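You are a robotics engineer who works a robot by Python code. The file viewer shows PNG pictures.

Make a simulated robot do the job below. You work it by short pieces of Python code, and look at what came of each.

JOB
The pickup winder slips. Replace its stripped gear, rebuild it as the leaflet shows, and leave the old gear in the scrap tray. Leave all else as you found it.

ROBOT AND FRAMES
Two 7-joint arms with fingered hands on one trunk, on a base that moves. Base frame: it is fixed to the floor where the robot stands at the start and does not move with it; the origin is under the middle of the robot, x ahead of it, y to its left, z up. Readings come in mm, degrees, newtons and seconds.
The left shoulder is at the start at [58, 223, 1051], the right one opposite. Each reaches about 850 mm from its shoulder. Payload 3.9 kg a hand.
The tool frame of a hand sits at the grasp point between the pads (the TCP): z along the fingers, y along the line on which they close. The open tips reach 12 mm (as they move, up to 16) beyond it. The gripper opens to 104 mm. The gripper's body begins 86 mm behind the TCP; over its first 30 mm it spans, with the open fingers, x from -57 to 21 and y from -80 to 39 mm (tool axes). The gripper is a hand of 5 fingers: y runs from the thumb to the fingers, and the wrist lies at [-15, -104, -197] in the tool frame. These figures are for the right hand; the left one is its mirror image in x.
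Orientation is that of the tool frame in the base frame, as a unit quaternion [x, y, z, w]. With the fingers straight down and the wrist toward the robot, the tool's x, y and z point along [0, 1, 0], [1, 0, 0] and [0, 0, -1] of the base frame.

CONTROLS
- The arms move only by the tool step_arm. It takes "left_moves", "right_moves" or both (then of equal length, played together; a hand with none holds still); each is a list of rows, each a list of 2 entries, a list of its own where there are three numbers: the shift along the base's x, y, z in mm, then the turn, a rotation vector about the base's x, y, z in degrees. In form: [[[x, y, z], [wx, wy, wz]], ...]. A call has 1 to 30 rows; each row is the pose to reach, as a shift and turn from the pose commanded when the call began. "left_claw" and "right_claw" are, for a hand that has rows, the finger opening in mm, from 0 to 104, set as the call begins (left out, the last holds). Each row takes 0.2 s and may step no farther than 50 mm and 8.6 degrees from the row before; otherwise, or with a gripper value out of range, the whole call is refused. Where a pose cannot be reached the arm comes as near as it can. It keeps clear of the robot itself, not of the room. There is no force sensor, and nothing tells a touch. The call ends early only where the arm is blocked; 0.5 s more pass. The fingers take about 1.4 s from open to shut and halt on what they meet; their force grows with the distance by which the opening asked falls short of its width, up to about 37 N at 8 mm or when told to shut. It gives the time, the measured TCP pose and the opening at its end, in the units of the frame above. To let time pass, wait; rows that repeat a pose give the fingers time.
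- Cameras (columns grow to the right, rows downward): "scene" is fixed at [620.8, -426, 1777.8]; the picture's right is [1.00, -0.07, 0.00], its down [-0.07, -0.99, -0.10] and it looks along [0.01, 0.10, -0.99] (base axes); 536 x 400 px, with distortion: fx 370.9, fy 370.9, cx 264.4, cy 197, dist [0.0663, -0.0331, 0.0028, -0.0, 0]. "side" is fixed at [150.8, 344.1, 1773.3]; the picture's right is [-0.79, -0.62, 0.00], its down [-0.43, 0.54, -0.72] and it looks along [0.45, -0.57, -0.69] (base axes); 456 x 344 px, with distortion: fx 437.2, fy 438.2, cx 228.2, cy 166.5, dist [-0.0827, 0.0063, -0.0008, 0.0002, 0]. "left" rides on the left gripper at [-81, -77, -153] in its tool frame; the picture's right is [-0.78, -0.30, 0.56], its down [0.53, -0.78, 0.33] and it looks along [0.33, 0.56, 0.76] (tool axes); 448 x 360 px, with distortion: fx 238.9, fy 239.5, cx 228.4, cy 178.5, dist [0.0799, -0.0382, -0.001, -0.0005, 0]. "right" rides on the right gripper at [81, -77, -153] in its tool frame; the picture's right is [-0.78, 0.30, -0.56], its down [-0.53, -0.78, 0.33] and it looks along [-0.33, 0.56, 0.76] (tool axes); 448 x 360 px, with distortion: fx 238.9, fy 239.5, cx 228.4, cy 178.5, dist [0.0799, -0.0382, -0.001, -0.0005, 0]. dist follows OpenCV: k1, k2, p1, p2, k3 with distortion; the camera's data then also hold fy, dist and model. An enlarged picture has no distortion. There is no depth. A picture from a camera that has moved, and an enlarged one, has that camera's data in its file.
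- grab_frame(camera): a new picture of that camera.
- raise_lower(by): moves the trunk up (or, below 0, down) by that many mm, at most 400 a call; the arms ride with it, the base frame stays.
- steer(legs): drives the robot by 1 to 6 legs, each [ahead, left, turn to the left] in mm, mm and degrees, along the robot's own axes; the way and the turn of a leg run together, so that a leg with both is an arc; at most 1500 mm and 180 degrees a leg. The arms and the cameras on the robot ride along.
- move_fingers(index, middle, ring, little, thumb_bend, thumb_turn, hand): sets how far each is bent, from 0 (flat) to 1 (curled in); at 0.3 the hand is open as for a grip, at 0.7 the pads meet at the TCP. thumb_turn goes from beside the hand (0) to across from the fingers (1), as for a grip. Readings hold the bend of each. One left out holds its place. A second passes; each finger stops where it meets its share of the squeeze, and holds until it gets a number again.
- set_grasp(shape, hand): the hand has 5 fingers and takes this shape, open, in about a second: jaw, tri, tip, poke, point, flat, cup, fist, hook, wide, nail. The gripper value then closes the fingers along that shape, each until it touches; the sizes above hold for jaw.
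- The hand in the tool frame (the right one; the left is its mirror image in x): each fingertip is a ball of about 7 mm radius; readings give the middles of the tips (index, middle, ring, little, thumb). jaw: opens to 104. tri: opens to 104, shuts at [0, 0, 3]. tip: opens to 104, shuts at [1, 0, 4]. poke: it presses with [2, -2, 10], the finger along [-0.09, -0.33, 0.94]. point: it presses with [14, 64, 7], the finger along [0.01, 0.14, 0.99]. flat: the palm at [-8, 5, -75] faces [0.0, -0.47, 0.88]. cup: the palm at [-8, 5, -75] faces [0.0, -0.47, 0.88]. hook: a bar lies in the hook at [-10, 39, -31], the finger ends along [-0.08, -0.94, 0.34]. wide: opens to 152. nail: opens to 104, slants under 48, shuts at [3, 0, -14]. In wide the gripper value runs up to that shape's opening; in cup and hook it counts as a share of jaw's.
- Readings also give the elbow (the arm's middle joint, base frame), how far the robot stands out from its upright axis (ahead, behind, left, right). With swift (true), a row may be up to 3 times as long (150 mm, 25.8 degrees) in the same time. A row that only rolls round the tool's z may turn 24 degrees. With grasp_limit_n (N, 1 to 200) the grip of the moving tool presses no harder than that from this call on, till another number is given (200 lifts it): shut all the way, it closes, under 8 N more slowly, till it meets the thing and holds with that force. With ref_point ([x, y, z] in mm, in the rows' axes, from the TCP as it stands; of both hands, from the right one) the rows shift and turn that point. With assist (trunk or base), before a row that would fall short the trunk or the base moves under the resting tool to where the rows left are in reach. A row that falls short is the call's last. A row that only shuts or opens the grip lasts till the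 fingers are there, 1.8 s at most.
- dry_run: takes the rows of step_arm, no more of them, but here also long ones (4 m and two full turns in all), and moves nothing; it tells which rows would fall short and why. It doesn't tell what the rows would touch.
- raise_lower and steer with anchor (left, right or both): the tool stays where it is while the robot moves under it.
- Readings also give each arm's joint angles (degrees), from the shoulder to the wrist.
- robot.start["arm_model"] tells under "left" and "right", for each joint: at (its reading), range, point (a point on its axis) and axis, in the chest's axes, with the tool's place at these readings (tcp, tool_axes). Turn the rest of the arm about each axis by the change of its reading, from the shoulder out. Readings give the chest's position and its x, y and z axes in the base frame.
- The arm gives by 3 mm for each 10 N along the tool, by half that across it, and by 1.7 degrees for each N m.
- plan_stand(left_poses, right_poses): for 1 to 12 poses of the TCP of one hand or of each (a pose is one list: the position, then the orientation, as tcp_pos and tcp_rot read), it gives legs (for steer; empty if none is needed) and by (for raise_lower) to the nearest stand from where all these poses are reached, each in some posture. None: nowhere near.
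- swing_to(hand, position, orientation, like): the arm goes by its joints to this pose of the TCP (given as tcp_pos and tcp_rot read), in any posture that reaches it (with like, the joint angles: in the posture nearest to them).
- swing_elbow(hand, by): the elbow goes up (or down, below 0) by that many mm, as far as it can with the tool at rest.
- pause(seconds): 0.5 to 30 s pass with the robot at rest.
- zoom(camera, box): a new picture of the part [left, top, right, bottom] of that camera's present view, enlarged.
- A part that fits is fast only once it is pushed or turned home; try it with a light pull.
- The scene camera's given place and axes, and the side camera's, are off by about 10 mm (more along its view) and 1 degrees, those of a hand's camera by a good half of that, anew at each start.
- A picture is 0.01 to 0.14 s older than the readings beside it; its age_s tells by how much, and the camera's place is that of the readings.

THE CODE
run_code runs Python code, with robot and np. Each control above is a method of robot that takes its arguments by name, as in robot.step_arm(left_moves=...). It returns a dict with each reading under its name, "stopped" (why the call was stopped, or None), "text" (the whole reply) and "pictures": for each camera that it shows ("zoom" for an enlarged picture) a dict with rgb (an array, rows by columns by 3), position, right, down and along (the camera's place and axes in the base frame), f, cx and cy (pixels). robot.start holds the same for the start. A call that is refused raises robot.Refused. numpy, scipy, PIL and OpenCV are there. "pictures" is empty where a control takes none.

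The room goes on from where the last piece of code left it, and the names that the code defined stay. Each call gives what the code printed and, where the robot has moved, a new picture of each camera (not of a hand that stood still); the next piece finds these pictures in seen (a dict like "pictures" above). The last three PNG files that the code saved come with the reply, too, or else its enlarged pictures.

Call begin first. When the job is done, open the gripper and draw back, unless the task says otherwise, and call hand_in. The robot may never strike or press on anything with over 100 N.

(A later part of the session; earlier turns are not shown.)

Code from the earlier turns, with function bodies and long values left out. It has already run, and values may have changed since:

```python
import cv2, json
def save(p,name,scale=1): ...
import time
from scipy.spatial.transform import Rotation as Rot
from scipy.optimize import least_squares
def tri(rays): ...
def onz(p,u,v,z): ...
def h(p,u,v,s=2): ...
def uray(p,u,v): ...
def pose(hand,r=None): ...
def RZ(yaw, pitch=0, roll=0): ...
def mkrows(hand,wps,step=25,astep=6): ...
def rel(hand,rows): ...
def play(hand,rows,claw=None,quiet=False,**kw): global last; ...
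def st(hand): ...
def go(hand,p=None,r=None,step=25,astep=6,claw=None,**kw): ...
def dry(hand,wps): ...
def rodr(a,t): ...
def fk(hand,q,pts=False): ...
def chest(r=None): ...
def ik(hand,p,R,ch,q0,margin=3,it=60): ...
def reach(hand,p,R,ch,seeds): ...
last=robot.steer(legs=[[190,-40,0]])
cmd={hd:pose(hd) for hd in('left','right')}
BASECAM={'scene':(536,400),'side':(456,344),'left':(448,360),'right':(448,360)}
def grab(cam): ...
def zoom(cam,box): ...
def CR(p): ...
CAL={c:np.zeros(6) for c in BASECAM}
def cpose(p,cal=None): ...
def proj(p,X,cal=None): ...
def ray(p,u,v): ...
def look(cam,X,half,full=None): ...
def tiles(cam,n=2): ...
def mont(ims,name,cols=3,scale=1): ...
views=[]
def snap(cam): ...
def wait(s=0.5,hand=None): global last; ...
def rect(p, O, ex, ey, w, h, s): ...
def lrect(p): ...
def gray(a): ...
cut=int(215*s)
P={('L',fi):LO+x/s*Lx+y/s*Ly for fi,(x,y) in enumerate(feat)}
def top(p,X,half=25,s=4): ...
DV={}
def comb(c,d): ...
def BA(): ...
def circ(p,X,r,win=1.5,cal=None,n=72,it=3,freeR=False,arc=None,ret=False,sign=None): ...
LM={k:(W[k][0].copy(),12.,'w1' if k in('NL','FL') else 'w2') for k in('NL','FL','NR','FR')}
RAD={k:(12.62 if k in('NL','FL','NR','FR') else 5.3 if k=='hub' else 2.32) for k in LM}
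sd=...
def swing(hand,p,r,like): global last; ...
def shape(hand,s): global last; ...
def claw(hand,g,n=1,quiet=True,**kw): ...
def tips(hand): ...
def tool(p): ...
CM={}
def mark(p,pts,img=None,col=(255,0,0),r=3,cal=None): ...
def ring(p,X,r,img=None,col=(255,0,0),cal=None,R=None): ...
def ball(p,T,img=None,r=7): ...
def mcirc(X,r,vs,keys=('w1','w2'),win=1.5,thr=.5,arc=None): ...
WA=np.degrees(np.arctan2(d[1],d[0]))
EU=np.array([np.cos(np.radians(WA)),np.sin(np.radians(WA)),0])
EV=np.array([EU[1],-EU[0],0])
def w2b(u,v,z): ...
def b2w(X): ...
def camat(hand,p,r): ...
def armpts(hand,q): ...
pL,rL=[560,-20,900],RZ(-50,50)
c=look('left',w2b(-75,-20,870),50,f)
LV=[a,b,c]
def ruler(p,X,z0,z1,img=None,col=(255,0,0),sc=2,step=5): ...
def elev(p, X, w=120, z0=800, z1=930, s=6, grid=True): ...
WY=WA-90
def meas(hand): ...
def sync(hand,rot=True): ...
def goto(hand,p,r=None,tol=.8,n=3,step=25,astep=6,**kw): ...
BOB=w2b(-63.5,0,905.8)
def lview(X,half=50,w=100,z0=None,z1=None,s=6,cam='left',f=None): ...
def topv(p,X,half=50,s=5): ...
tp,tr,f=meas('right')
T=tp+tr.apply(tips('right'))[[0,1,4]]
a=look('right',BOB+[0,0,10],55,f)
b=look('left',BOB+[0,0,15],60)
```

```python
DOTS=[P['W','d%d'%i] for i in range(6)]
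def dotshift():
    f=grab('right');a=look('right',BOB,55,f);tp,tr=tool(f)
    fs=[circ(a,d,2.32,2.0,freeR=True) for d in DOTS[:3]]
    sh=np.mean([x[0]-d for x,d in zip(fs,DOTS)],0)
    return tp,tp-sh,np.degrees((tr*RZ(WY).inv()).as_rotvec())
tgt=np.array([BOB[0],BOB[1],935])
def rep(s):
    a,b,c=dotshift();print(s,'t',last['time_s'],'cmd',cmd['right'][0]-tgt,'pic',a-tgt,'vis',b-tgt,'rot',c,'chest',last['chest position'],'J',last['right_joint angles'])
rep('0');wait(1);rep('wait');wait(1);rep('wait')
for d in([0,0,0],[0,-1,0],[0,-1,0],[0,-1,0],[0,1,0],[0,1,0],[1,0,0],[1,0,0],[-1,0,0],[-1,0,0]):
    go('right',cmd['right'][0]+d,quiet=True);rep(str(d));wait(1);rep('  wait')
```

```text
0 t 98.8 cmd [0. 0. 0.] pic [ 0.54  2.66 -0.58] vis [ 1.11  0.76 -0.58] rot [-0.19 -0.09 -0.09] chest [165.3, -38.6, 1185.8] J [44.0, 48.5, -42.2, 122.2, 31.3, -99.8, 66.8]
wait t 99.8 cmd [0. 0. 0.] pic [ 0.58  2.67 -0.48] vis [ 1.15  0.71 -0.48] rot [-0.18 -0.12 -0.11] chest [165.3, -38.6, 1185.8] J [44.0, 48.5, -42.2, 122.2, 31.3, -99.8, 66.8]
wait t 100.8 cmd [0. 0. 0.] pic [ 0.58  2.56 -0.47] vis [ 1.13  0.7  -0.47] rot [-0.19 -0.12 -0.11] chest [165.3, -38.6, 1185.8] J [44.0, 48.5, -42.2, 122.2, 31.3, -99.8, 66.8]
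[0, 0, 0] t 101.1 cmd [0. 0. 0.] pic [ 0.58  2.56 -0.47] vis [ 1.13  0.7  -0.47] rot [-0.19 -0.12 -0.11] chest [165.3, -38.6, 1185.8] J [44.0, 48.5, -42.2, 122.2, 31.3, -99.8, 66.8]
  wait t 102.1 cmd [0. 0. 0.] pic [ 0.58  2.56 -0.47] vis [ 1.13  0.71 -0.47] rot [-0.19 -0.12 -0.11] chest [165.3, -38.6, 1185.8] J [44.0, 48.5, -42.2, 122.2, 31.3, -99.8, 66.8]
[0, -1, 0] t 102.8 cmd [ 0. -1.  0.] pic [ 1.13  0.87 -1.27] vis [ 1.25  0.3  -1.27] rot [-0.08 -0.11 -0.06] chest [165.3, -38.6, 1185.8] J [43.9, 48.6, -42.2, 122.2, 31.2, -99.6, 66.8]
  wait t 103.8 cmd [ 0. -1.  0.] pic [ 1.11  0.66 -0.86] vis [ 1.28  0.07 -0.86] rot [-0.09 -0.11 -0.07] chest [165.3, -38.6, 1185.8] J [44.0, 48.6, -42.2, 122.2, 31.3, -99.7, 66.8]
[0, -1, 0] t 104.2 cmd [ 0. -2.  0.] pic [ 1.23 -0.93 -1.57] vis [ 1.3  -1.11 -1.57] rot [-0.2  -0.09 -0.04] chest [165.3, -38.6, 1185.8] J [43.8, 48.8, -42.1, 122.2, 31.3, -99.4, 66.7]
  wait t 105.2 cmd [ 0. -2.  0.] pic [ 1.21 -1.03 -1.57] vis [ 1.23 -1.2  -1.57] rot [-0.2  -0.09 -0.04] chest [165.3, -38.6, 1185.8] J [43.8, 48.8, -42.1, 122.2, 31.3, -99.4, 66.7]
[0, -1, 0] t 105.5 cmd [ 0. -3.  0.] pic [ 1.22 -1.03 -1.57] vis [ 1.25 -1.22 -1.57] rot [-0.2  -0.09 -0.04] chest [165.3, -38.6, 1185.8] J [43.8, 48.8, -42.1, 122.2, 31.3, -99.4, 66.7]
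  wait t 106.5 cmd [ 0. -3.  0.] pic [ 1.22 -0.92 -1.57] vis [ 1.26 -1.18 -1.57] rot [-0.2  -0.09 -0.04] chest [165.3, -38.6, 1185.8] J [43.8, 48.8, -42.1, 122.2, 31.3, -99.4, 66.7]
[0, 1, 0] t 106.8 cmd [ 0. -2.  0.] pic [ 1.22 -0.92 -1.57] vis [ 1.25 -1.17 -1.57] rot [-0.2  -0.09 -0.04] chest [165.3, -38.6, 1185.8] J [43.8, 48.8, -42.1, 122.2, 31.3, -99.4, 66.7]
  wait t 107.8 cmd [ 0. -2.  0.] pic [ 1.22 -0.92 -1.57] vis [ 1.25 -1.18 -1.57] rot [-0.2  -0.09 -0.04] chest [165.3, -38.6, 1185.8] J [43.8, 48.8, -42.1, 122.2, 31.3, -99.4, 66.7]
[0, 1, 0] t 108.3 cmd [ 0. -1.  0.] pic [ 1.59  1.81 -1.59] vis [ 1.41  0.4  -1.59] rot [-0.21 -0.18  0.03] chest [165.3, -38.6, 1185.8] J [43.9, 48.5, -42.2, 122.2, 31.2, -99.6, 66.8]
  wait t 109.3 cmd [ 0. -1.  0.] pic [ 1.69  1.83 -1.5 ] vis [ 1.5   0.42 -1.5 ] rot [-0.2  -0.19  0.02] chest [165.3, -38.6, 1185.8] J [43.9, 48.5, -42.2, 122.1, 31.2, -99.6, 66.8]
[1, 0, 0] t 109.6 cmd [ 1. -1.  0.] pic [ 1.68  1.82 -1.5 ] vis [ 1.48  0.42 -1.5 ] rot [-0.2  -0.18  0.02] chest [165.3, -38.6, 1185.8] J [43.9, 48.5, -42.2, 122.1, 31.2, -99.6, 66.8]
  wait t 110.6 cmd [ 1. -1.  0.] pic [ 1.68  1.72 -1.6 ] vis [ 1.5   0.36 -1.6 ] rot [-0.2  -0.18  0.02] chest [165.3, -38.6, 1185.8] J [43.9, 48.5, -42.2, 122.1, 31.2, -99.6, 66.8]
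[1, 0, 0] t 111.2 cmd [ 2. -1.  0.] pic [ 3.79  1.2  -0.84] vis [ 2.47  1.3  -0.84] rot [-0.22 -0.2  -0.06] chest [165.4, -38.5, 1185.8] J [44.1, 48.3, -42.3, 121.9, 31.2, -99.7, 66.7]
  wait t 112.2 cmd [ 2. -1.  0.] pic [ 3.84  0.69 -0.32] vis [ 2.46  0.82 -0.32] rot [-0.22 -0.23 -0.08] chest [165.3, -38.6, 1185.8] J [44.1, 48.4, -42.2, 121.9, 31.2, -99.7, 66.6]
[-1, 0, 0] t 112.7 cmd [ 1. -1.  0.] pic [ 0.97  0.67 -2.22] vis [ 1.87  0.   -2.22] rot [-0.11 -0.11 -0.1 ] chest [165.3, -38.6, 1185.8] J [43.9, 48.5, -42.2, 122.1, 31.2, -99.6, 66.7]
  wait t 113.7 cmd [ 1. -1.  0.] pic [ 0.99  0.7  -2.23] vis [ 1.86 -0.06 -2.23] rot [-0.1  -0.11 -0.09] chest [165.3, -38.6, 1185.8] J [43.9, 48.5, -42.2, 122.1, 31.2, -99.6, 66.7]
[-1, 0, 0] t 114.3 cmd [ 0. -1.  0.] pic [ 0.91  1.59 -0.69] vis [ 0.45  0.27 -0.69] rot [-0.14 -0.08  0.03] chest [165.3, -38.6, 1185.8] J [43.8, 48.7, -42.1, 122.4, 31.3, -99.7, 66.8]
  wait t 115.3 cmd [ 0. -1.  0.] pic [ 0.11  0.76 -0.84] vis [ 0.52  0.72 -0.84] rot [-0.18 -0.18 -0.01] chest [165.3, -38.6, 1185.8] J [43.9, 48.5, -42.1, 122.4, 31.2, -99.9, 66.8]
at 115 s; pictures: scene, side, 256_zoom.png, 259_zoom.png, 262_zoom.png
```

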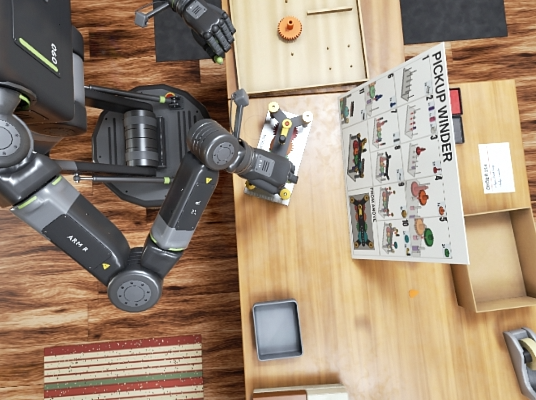

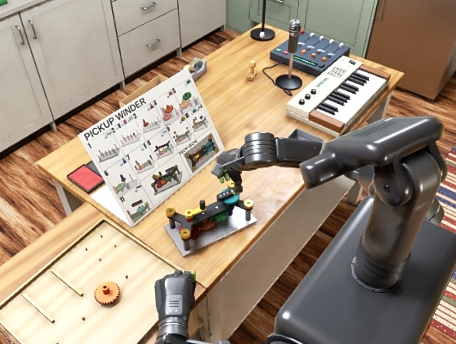

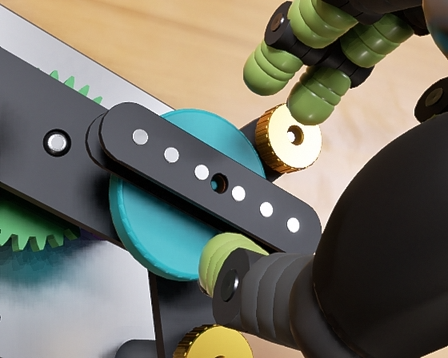

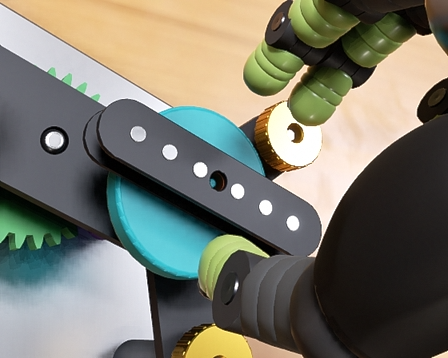

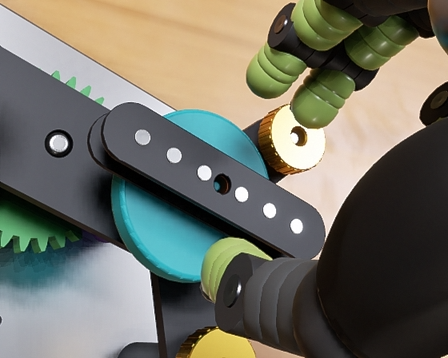

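```python
LP=np.array([P[k] for k in P if k[0]=='L' and k in sd]);c_=LP.mean(0);n_=np.linalg.svd(LP-c_)[2][2]
dd=(LP-c_)@n_;LPg=LP[np.abs(dd)<.5];c_=LPg.mean(0);n_=np.linalg.svd(LPg-c_)[2][2];print('plane rms',((LPg-c_)@n_).std(),len(LPg),len(LP),n_)
Lx=np.cross(n_,[0,0,1.]);Lx/=np.linalg.norm(Lx);Lx*=-np.sign(Lx[1]);Ly=np.cross(n_,Lx);Ly*=-np.sign(Ly[2]);LO=c_-215*Lx-160*Ly
s=1.5
# reference: average of all calibrated right-hand and scene views where they agree with the scene view
def lrect2(p,cal):
    uu,vv=np.meshgrid(np.arange(int(440*s))/s,np.arange(int(310*s))/s)
    m=proj(p,LO+uu[...,None]*Lx+vv[...,None]*Ly,cal).astype(np.float32)
    H,W_=p['rgb'].shape[:2]
    return cv2.remap(gray(p['rgb']),m[...,0],m[...,1],cv2.INTER_CUBIC).astype(np.float32),(m[...,0]>1)&(m[...,0]<W_-2)&(m[...,1]>1)&(m[...,1]<H-2)
a,ma=lrect2(views[0]['l1'],CAL['scene']);b,mb=lrect2(views[0]['l2'],CAL['scene']);G=a.copy();G[:,cut:]=b[:,cut:];mG=ma.copy();mG[:,cut:]=mb[:,cut:]
GR=cv2.GaussianBlur(G,(0,0),1.2)
mk=cv2.erode(mG.astype(np.uint8),np.ones((41,41),np.uint8));mk[:26]=0;mk[-26:]=0;mk[:,:26]=0;mk[:,-26:]=0
FT=cv2.goodFeaturesToTrack(cv2.GaussianBlur(G,(0,0),1.5),170,0.02,16,mask=mk,blockSize=9)[:,0].round().astype(int)
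FX=LO+FT[:,:1]/s*Lx+FT[:,1:]/s*Ly
CIRC={k:(P['W',k].copy(),RAD[k]) for k in LM}
def lmatch(p,cal,sr=8):
    w,m=lrect2(p,cal);w=cv2.GaussianBlur(w,(0,0),1.2);X=[];U=[]
    for (x,y),Xf in zip(FT,FX):
        if not m[y-15:y+16,x-15:x+16].all():continue
        c=cv2.matchTemplate(w[y-15-sr:y+16+sr,x-15-sr:x+16+sr],GR[y-15:y+16,x-15:x+16],cv2.TM_CCOEFF_NORMED)
        j,i=np.unravel_index(c.argmax(),c.shape)
        if c.max()<.88 or not(0<i<2*sr and 0<j<2*sr):continue
        dx=i-sr+.5*(c[j,i-1]-c[j,i+1])/(c[j,i-1]-2*c[j,i]+c[j,i+1]);dy=j-sr+.5*(c[j-1,i]-c[j+1,i])/(c[j-1,i]-2*c[j,i]+c[j+1,i])
        X.append(Xf);U.append(proj(p,Xf+dx/s*Lx+dy/s*Ly,cal))
    return np.array(X).reshape(-1,3),np.array(U).reshape(-1,2)
def solvecam(cam,ls,ws,circs=None):
    c0=CAL[cam];c=c0.copy();circs=CIRC if circs is None else circs
    for it in range(2):
        O=[(p,*lmatch(p,c),.25) for p in ls];nl=sum(len(o[1]) for o in O);nw=0
        for p in ws:
            for k,(X,r) in circs.items():
                f=circ(p,X,r,1.8 if it==0 else 1.,c,freeR=True)
                if f and f[2]>.75 and abs(f[1]-r)<.2:O.append((p,X[None],proj(p,f[0],c)[None],.25));nw+=1
        O=[o for o in O if len(o[1])]
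        fun=lambda x:np.r_[np.concatenate([((proj(p,X,x)-U)/sg).ravel() for p,X,U,sg in O]+[[]]),(x-c0)/[.9,.9,.9,.12,.12,.12]]
        so=least_squares(fun,c,loss='soft_l1',f_scale=1.5);c=so.x
    return c,nl,nw,np.median(np.abs(so.fun))*.25
def toolc(p,c):
    hd=p['cam'];o,R=cpose(p,c);k=CAL[hd];Rn=R@Rot.from_rotvec(np.radians(k[3:])).as_matrix().T;on=o-Rn@k[:3]
    Rt=Rn@CM[hd][1].T;return on-Rt@CM[hd][0],Rot.from_matrix(Rt)
class V:pass
def locate(cam,verbose=False):
    f=grab(cam);W_,H=BASECAM[cam];uv=proj(f,FX);o,R=cpose(f)
    ok=(uv[:,0]>5)&(uv[:,0]<W_-5)&(uv[:,1]>5)&(uv[:,1]<H-5)&((FX-o)@R[:,2]>50)
    if cam=='right':ok&=~((uv[:,0]>245)&(uv[:,1]>140))
    if cam=='left':ok&=~((uv[:,0]<205)&(uv[:,1]>140))
    ls=[]
    if ok.sum()>4:
        lo=np.maximum(uv[ok].min(0)-12,0);hi=np.minimum(uv[ok].max(0)+12,[W_,H]);mid=(lo+hi)/2
        if hi[0]-lo[0]>200: ls=[zoom(cam,[lo[0],lo[1],mid[0]+10,hi[1]]),zoom(cam,[mid[0]-10,lo[1],hi[0],hi[1]])]
        elif hi[1]-lo[1]>180: ls=[zoom(cam,[lo[0],lo[1],hi[0],mid[1]+10]),zoom(cam,[lo[0],mid[1]-10,hi[0],hi[1]])]
        else: ls=[zoom(cam,[*lo,*hi])]
    ws=[]
    if cam=='right' and CIRC:
        for X in(w2b(75,0,875),w2b(-70,0,875)):
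            u,v=proj(f,X)
            if -30<u<300 and -30<v<H+30 and (X-o)@R[:,2]>50:ws.append(look(cam,X,70,f))
    c,nl,nw,e=solvecam(cam,ls,ws)
    v=V();v.f=f;v.c=c;v.cam=cam;v.p,v.r=toolc(f,c);v.n=(nl,nw,round(e,2));f['cal']=c
    if verbose:print(cam,'located',v.p,'vs pic',v.p-tool(f)[0],v.n)
    return v
def cpose(p,cal=None):
    c=cal if cal is not None else p.get('cal',CAL[p['cam']])
    R=Rot.from_matrix(CR(p)).as_matrix()
    return np.array(p['position'],float)+R@c[:3],R@Rot.from_rotvec(np.radians(c[3:6])).as_matrix()
def vlook(v,X,half):
    p=look(v.cam,X,half,v.f);p['cal']=v.c;return p
for i in range(2,15):
    v=views[i];c,nl,nw,e=solvecam(v['cam'],[v['l1'],v['l2']],[])
    print(i,nl,round(e,2),toolc(v['full'],c)[0]-toolc(v['full'],CAL[v['cam']]+DV[i])[0])
t0=time.time();v=locate('right',True);print(time.time()-t0,v.p-tgt);vl=locate('left',True)
```

```text
plane rms 0.06724024896903523 95 95 [ 0.87 -0.01 -0.5 ]
2 164 0.07 [-0.02  0.02  0.41]
3 85 0.06 [ 0.18 -0.78 -0.55]
4 102 0.08 [-0.07 -0.31  0.51]
5 213 0.08 [-0.08  0.01  0.73]
6 68 0.07 [-0.14 -0.29 -0.06]
7 51 0.07 [-0.3  -0.11 -0.24]
8 123 0.06 [0.   0.19 0.42]
9 146 0.05 [ 0.02 -0.77  0.87]
10 154 0.11 [-0.72  0.15  0.18]
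11 139 0.1 [-0.12  0.31 -0.21]
12 164 0.1 [-0.42  0.01  0.17]
13 125 0.09 [-0.53  0.09  0.12]
14 191 0.09 [0.1  0.2  0.06]
right located [ 644.27 -296.88  934.6 ] vs pic [0.26 0.14 0.45] (91, 13, np.float64(0.07))
5.115770101547241 [ 0.38  0.9  -0.4 ]
left located [561.38 -19.02 900.18] vs pic [0.91 0.19 0.5 ] (101, 0, np.float64(0.09))
at 115 s; pictures: 267_zoom.png, 268_zoom.png, 270_zoom.png
```

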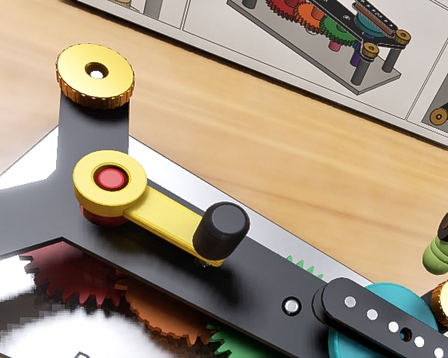

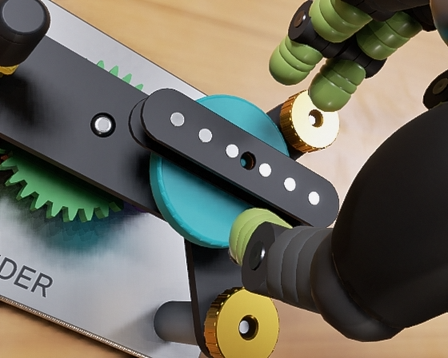

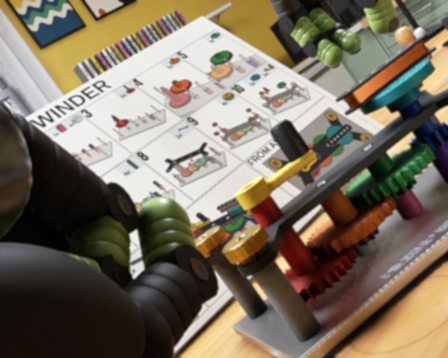

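```python
CUR={}
def goto(hand,p,r=None,tol=.7,n=3,step=25,astep=6,gain=.8,**kw):
    p=np.array(p,float);r=cmd[hand][1] if r is None else r
    go(hand,p,r,step=step,astep=astep,quiet=True,**kw)
    for i in range(n+1):
        stp=last['stopped'];wait(.5);v=locate(hand);CUR[hand]=v;e=v.p-p;er=np.degrees((v.r*r.inv()).as_rotvec())
        if stp or i==n or (np.linalg.norm(e)<tol and np.linalg.norm(er)<.4):break
        cmd[hand]=(p+gain*e,Rot.from_rotvec(np.radians(er*gain))*r if np.linalg.norm(er)>.3 else r);go(hand,p,r,quiet=True)
    print(hand,'at',v.p,'e',e,'er',er,'it',i,v.n,'J',np.round(last[hand+'_joint angles']).astype(int))
    return v
def both(X,half=45,w=100,dz=(-40,45),hand='right',obs='left',name='a.png',v=None,vl=None,extra=[]):
    v=v or locate(hand);vl=vl or locate(obs);CUR[hand]=v;CUR[obs]=vl
    a=vlook(v,X,half);b=vlook(vl,X,half+15)
    mont([cv2.resize(a['rgb'],None,fx=1.5,fy=1.5,interpolation=cv2.INTER_CUBIC),elev(b,X,w,int(X[2]+dz[0]),int(X[2]+dz[1]))]+extra,name,2)
    return a,b
v=goto('right',[BOB[0],BOB[1],905.3],RZ(WY),step=10)
claw('right',0,6,grasp_limit_n=8);print(last['right_finger_gap'],tips('right'))
for k in list(CIRC):
    if k[0]=='d':CIRC.pop(k)
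a,b=both(BOB);v=CUR['right'];print(v.p,v.n)
print([circ(a,d,2.32,2,freeR=True)[0]-d for d in DOTS[:3]])
```

```text
right at [ 644.97 -297.56  906.01] e [1.07 0.22 0.71] er [-0.14 -0.13 -0.09] it 3 (75, 10, np.float64(0.08)) J [ 41  49 -45 121  28 -95  68]
15.0 [[  9.5  11.8   4.4]
 [ -8.   12.3   4.4]
 [-24.2  -7.  -62.8]
 [-36.9  -7.5 -69.2]
 [ -0.1 -17.1   1.9]]
[ 645.18 -298.02  906.54] (76, 2, np.float64(0.08))
[array([ 0.43, -0.11,  0.  ]), array([-2.49,  0.6 ,  0.  ]), array([-2.2 ,  0.45,  0.  ])]
at 122 s; pictures: scene, right, side, a.png
```

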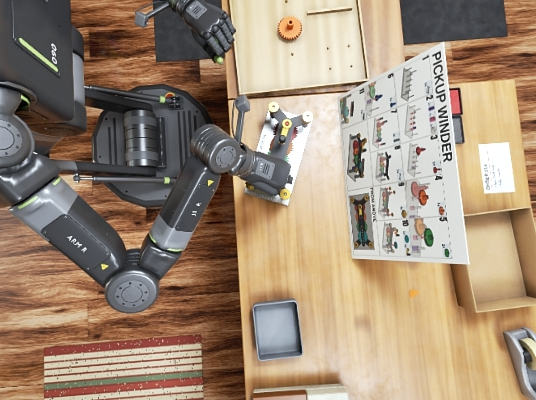

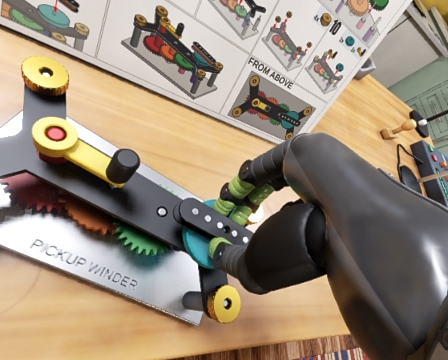

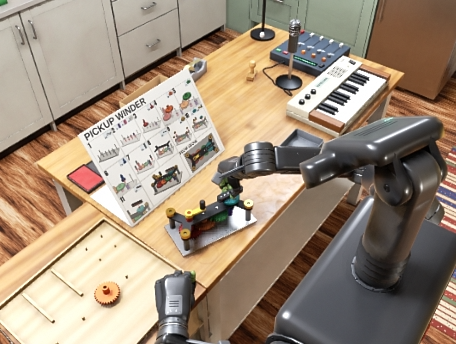

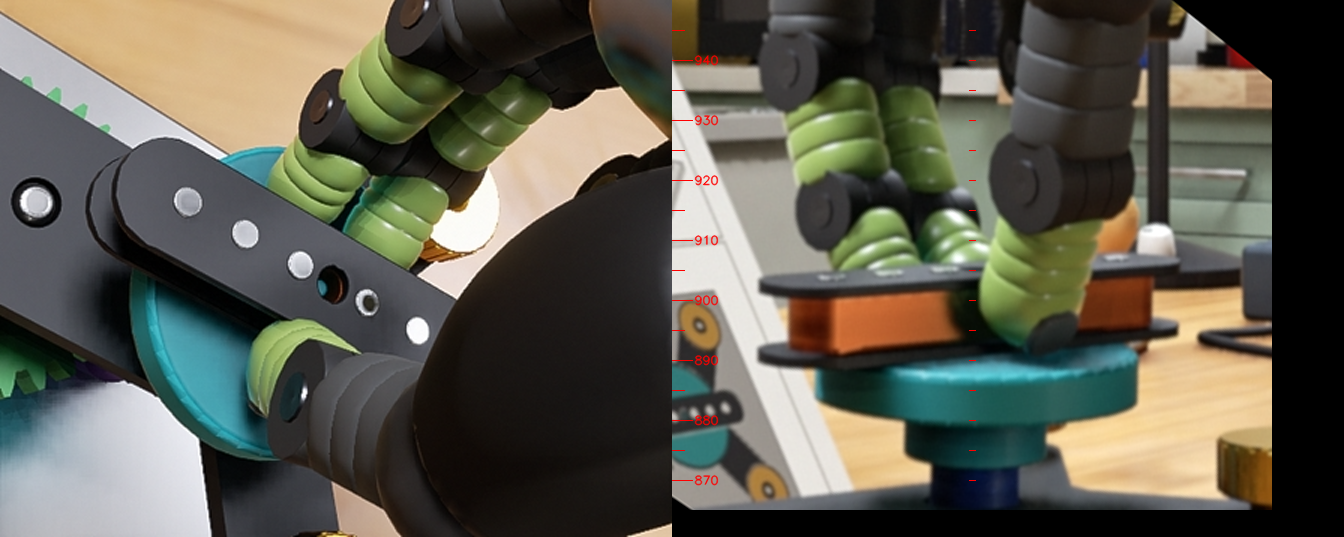

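```python
G={}
G['bob']=(CUR['right'].p.copy(),CUR['right'].r)
go('right',cmd['right'][0]+[0,0,25],step=4)
a,b=both(BOB+[0,0,15]);v=CUR['right'];print(v.p,v.n,tips('right'))
def checkw(keys=('NL','FL','NR','FR','hub')):
    f=grab('scene');ps=[look('scene',w2b(85,0,880),60,f),look('scene',w2b(-85,0,880),60,f)]
    for k in keys:
        X=P['W',k];c=circ(ps[0 if b2w(X)[0]>0 else 1],X,RAD[k],2,freeR=True)
        print(k,None if c is None else (c[0]-X,round(c[1],2),c[2]))
checkw()
```

```text
right t 123.6 pos [ 643.6 -296.9  930.3] err [-0.3   0.88  0.  ] rerr [-0.25 -0.04 -0.04] gap 14.4 J [ 44  49 -43 122  31 -99  67]
[ 643.84 -297.65  932.16] (89, 2, np.float64(0.06)) [[  9.5  11.8   4.4]
 [ -8.7  12.3   3.3]
 [-25.3  -4.9 -65.1]
 [-36.8  -5.1 -70.6]
 [  0.1 -17.6   3.3]]
NL (array([-0.04,  0.  ,  0.  ]), np.float64(12.6), 0.875)
FL (array([-0.  ,  0.03,  0.  ]), np.float64(12.61), 0.9722222222222222)
NR (array([0.5 , 0.11, 0.  ]), np.float64(13.27), 0.3611111111111111)
FR (array([ 0.42, -0.24,  0.  ]), np.float64(12.75), 0.7083333333333334)
hub (array([ 0.01, -0.06,  0.  ]), np.float64(5.33), 1.0)
at 124 s; pictures: scene, right, side, a.png
```

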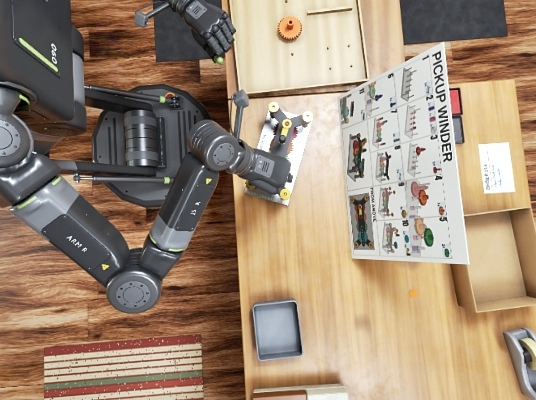

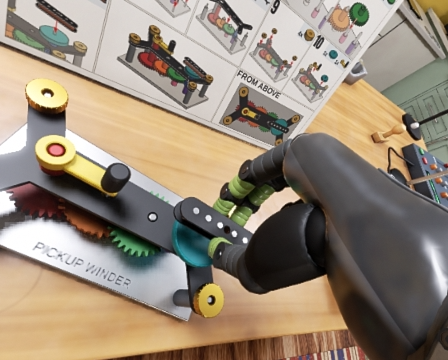

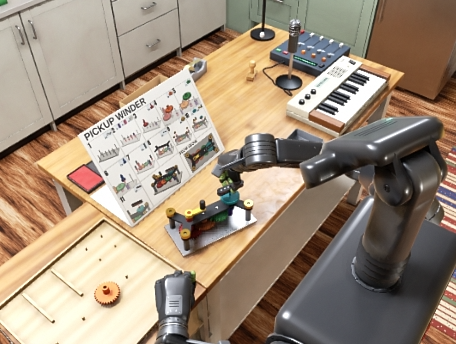

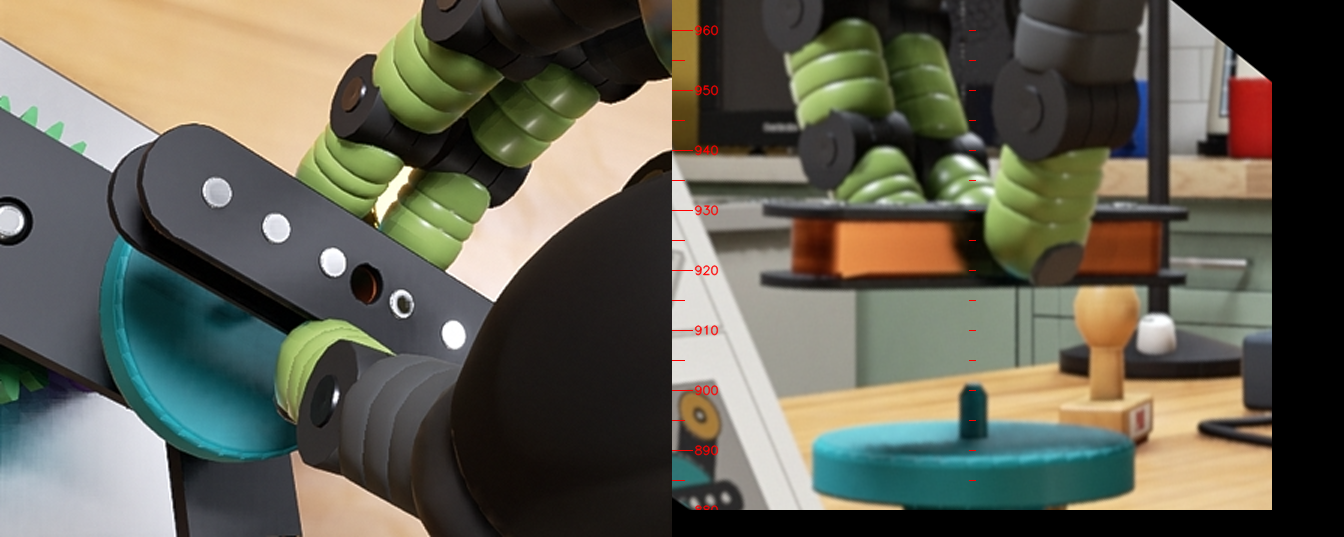

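```python
def hp(a):
    g=gray(a).astype(np.float32);return cv2.GaussianBlur(g,(0,0),1.5)-cv2.GaussianBlur(g,(0,0),8)
def height(ps,X,half,zs):
    out=[]
    for z in zs:
        ims=[hp(top(p,[X[0],X[1],z],half,2)) for p in ps];ims=[(i-i.mean())/i.std() for i in ims]
        out.append(np.mean([(ims[0]*i).mean() for i in ims[1:]]))
    return zs[int(np.argmax(out))],round(max(out),2)
for i,v in enumerate(views):
    for k in('full','w1','w2','l1','l2'):v[k]['cal']=CAL[v['cam']]+DV[i]
zs=np.arange(795,820,.25)
for X in([615,-165,805],[760,-450,805],[780,-280,805],[700,-540,805]):
    print(X,height([look('scene',X,60),look('side',X,60)],X,30,zs))
sc=look('scene',[637,-665,820],90);si=look('side',[637,-665,820],90)
sc2=look('scene',[720,90,820],100);si2=look('side',[720,90,820],100)
mont([sc,si,sc2,si2],'a.png',2,1.5)
```

```text
[615, -165, 805] (np.float64(804.25), np.float32(0.62))
[760, -450, 805] (np.float64(795.0), np.float32(0.06))
[780, -280, 805] (np.float64(802.75), np.float32(0.19))
[700, -540, 805] (np.float64(795.0), np.float32(0.04))
at 124 s; pictures: a.png
```

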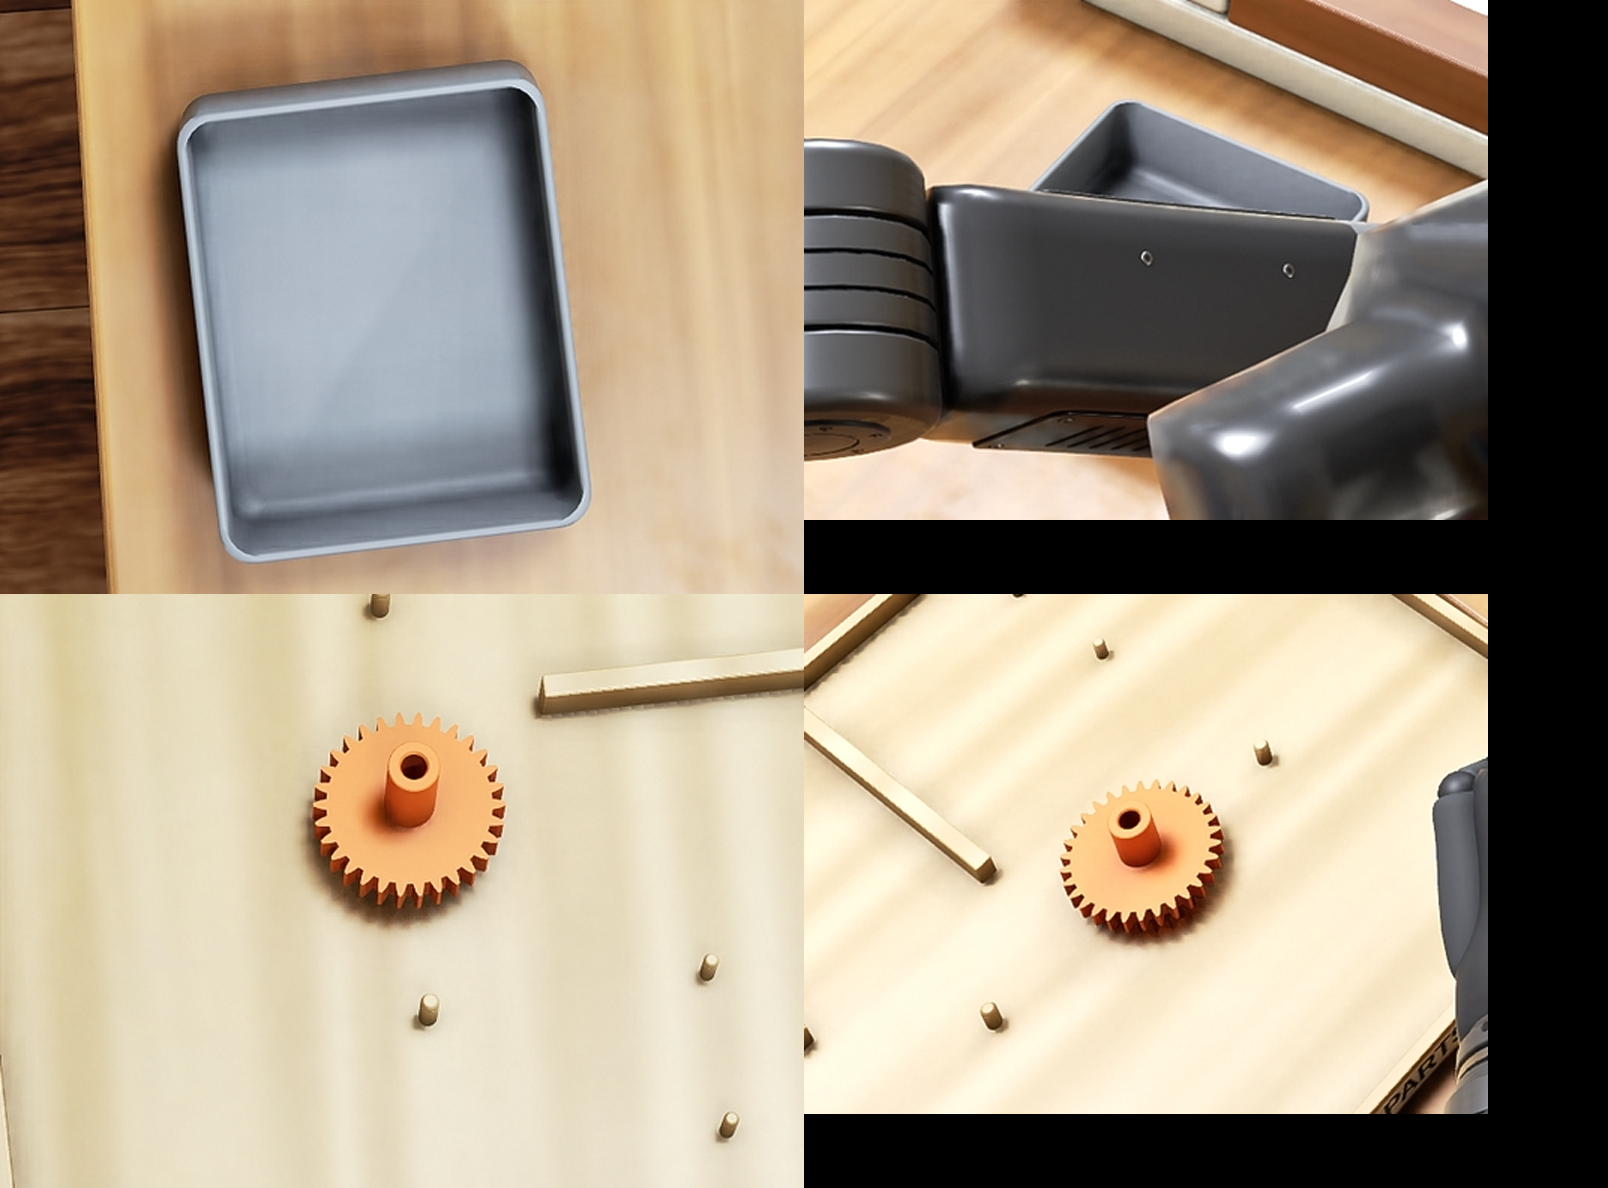

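```python
ZT=804.2
print([onz(sc,u/1.5,v/1.5,834) for u,v in[(180,115),(545,85),(593,520),(225,563)]])
def path(hand,wps,step=30,astep=6,**kw):return play(hand,mkrows(hand,wps,step,astep),**kw)
PL={}
path('right',[([644,-298,960],None),([765,-530,940],RZ(0)),([765,-530,840],None)])
v=goto('right',[765,-530,826],RZ(0),tol=1.2,n=1,step=8)
go('right',cmd['right'][0]+[0,0,819.3-v.p[2]],step=3);wait(.5);v=locate('right',True);PL['bob']=(v.p.copy(),v.r)
a=vlook(v,v.p,55)
claw('right',34,4);b=look('right',v.p,55)
go('right',cmd['right'][0]+[0,0,30],step=8);c=look('right',v.p,55)
go('right',cmd['right'][0]+[0,0,100])
mont([a,b,c],'a.png',3)
```

```text
[array([ 574.95, -603.53,  834.  ]), array([ 683.37, -602.84,  834.  ]), array([ 687.1, -728.1,  834. ]), array([ 578.86, -732.32,  834.  ])]
right t 127.4 pos [ 764.6 -530.   837.8] err [-0.4  0.  -2.2] rerr [ 0.16  0.   -0.08] gap 14.3 J [ 44  53 -35  65  62 -54  -2]
right at [ 765.46 -528.93  825.82] e [ 0.46  1.07 -0.18] er [ 0.17 -0.05  0.05] it 1 (13, 0, np.float64(0.1)) J [ 44  52 -35  63  62 -52  -3]
right t 130.6 pos [ 765.5 -529.8  818. ] err [ 0.5   0.2  -1.48] rerr [ 0.16  0.   -0.08] gap 13.6 J [ 44  51 -35  62  62 -51  -4]
right located [ 765.02 -529.38  819.66] vs pic [-0.97 -0.58  0.54] (9, 0, np.float64(0.08))
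right t 134.4 pos [ 765.2 -528.5  848.7] err [ 0.2   1.5  -0.78] rerr [ 0.16  0.   -0.08] gap 33.5 J [ 45  53 -34  65  62 -55  -2]
right t 135.6 pos [ 762.8 -530.2  948.3] err [-2.2  -0.2  -1.18] rerr [ 0.16  0.   -0.08] gap 33.5 J [ 53  57 -32  72  62 -67   1]
at 136 s; pictures: scene, right, side, a.png
```

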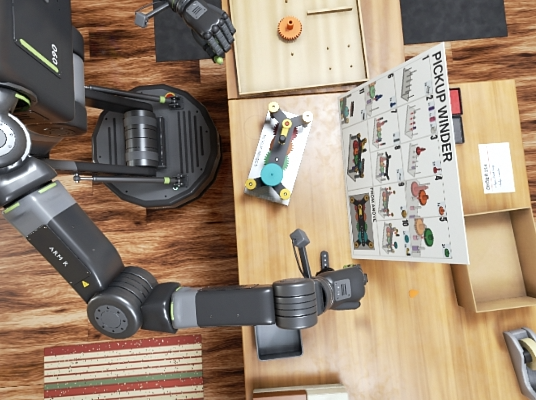

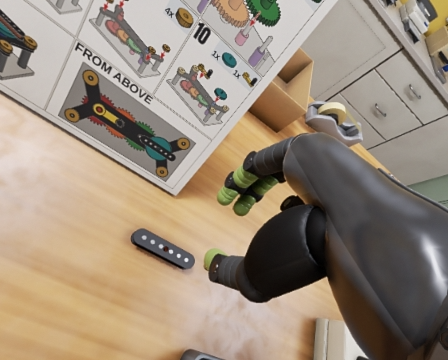

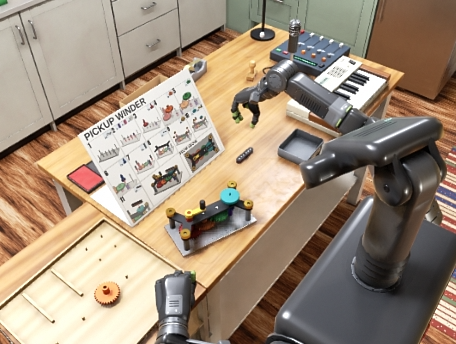

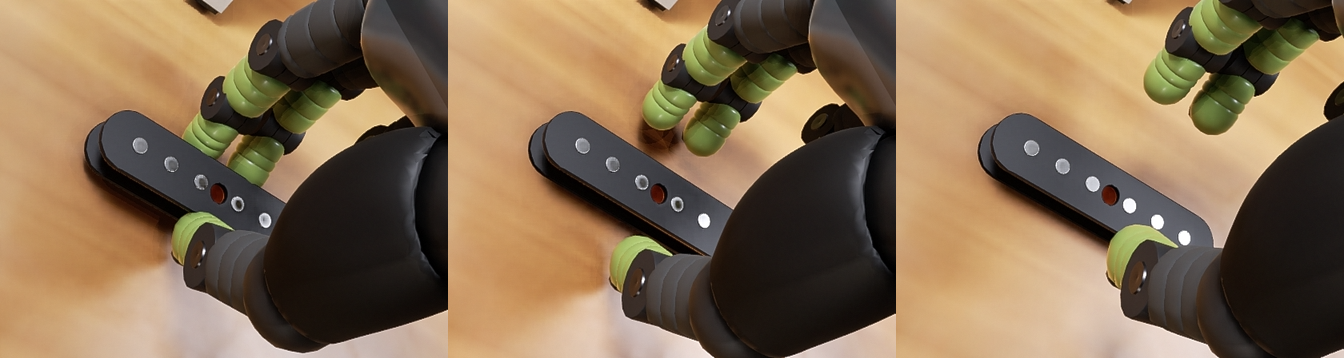

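```python
PLT=w2b(-63.5,0,891.3)
CIRC['plat']=(np.array([643.86,-297.88,891.31]),26.83)
claw('right',70)
path('right',[([700,-400,950],None),([PLT[0],PLT[1],930],RZ(WY))])
v=goto('right',[PLT[0],PLT[1],905],RZ(WY),step=10,tol=1,n=1)
v=goto('right',[PLT[0],PLT[1],891.3],RZ(WY),step=5,tol=.8,n=2)
CIRC.pop('plat')
claw('right',0,6,grasp_limit_n=10);print(last['right_finger_gap'],tips('right')[[0,1,4]])
a,b=both(PLT,55);G['plat']=(CUR['right'].p.copy(),CUR['right'].r);print(G['plat'][0])
go('right',cmd['right'][0]+[0,0,6],step=2);a,b=both(PLT,55,name='b.png');print(CUR['right'].p)
```

```text
right t 138.8 pos [ 641.3 -296.4  931.3] err [-2.6   1.38  1.3 ] rerr [-0.31 -0.35 -0.04] gap 67.9 J [  44   49  -42  123   31 -100   67]
right at [ 644.54 -297.33  905.11] e [0.64 0.45 0.11] er [-0.23 -0.11  0.08] it 1 (72, 2, np.float64(0.06)) J [ 41  49 -44 121  28 -96  68]
right at [ 644.08 -297.46  891.07] e [ 0.18  0.32 -0.23] er [0.07 0.07 0.1 ] it 1 (61, 4, np.float64(0.09)) J [ 39  49 -44 120  27 -94  68]
45.9 [[  9.2  29.8   4.6]
 [ -8.4  30.2   3.9]
 [ -0.4 -33.1   2.8]]
[ 643.66 -298.06  891.68]
right t 147.7 pos [ 644.4 -297.5  895.7] err [ 0.5   0.28 -1.6 ] rerr [0.   0.   0.12] gap 45.7 J [ 39  49 -44 121  28 -94  68]
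[ 643.69 -298.37  897.01]
at 148 s; pictures: scene, right, side, a.png, b.png
```

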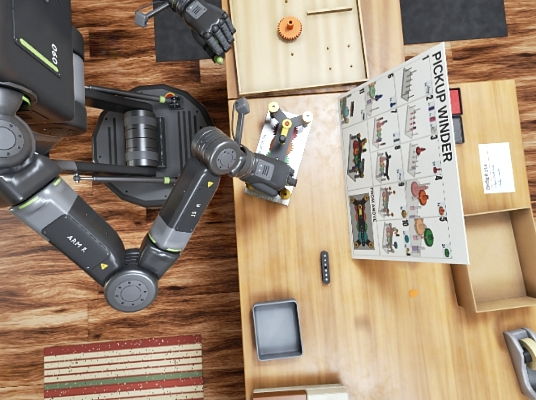

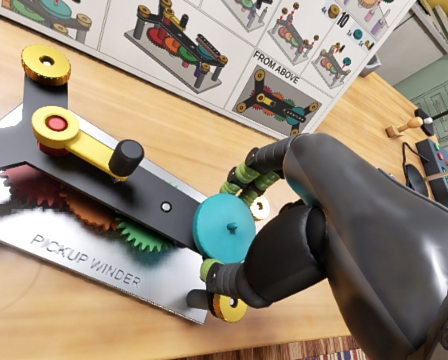

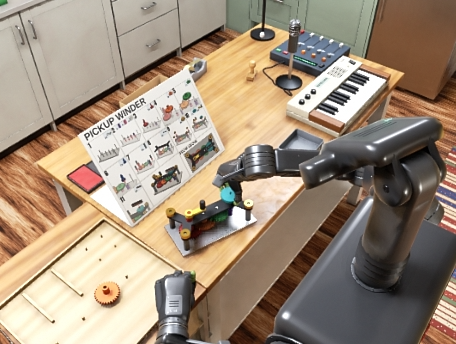

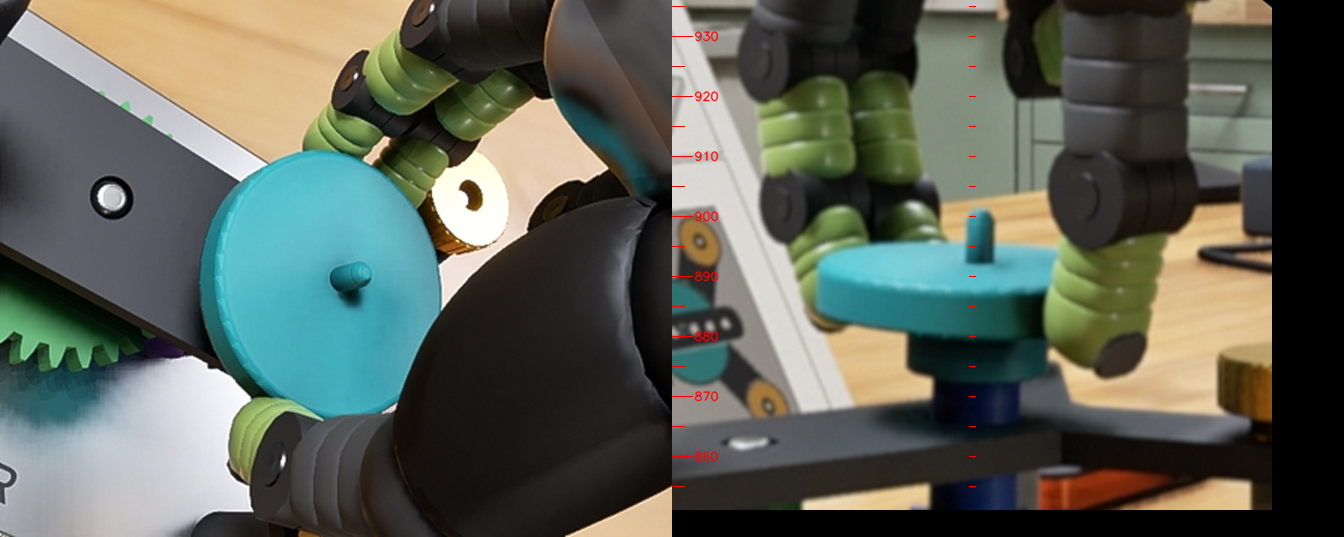

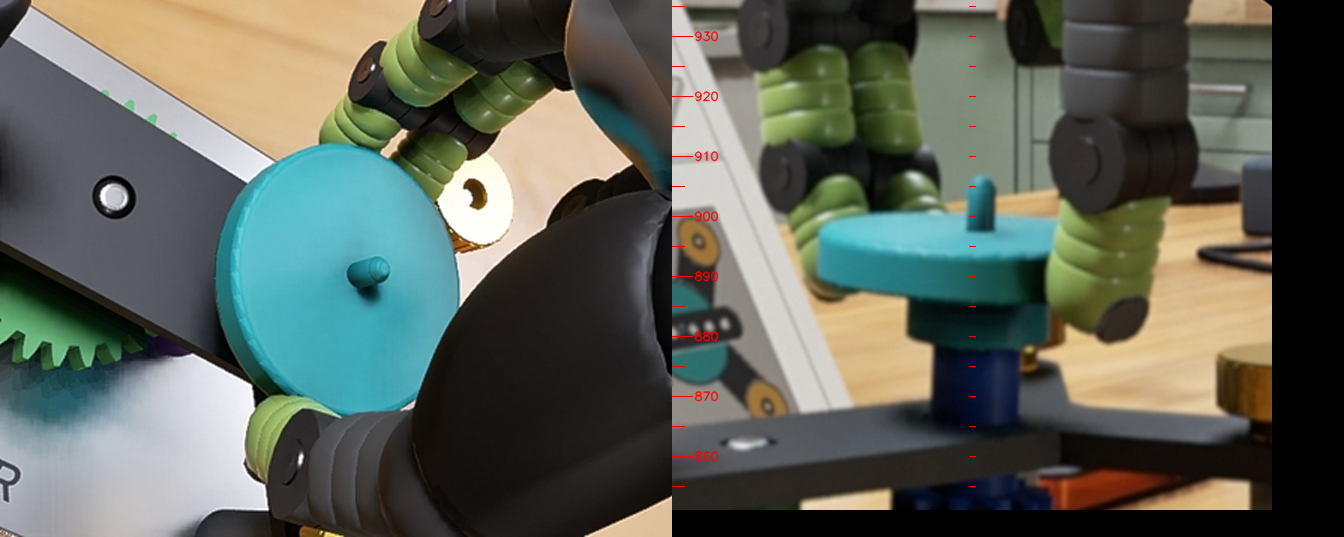

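```python
vl=CUR['left'];b=vlook(vl,w2b(-63.5,0,860),55)
for p in LV:p['cal']=vl.c
mont([elev(LV[2],PLT,90,810,910,7),elev(b,PLT,90,810,910,7)],'a.png',2)
```

```text
at 148 s; pictures: a.png
```

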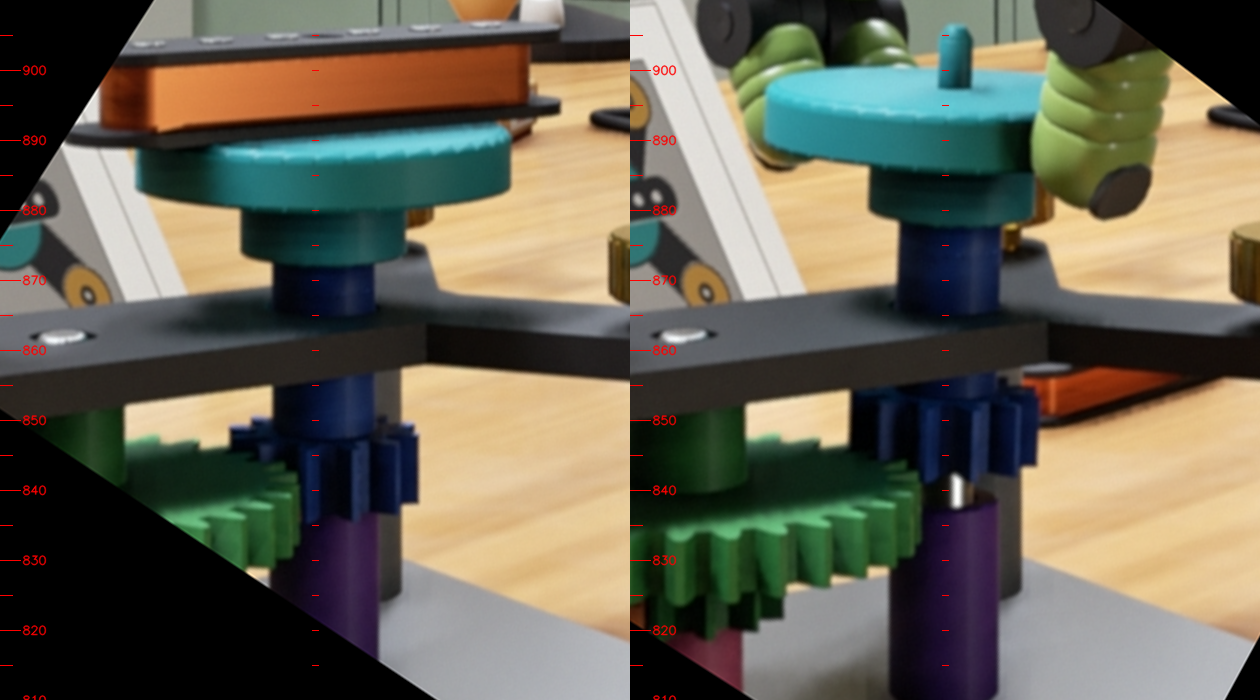

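```python
v=CUR['right'];a=vlook(v,PLT,55)
f=circ(a,[643.5,-298,896.9],26.83,2.5,freeR=True);print(b2w(f[0]),f[1:])
dv=-b2w(f[0])[1];du=-63.5-b2w(f[0])[0];print(du,dv)
go('right',cmd['right'][0]+du*EU+dv*EV,step=1);wait(1)
v=locate('right',True);a=vlook(v,PLT,55);f=circ(a,[643.5,-298,896.9],26.83,2.5,freeR=True);print(b2w(f[0]),f[1:],tips('right')[[0,1,4]])
b=vlook(vl,w2b(-63.5,0,860),55)
mont([cv2.resize(ring(a,f[0],f[1]),None,fx=1.5,fy=1.5),elev(b,PLT,90,810,910,7)],'a.png',2)
```

```text
[-64.34  -1.27 896.9 ] (np.float64(27.10756517164042), 0.3611111111111111)
0.8388282186761984 1.2740053859501652
right t 148.2 pos [ 645.7 -296.8  896.3] err [ 0.31  0.64 -1.  ] rerr [0.09 0.07 0.12] gap 45.2 J [ 40  49 -44 120  28 -95  68]
right located [ 645.63 -297.72  897.02] vs pic [-0.23 -0.98  1.11] (66, 2, np.float64(0.08))
[-63.36   0.26 896.9 ] (np.float64(27.09882715291171), 0.20833333333333334) [[  8.6  29.    3.6]
 [ -8.9  28.2   3.7]
 [ -0.4 -33.1   2.8]]
at 149 s; pictures: scene, side, a.png
```

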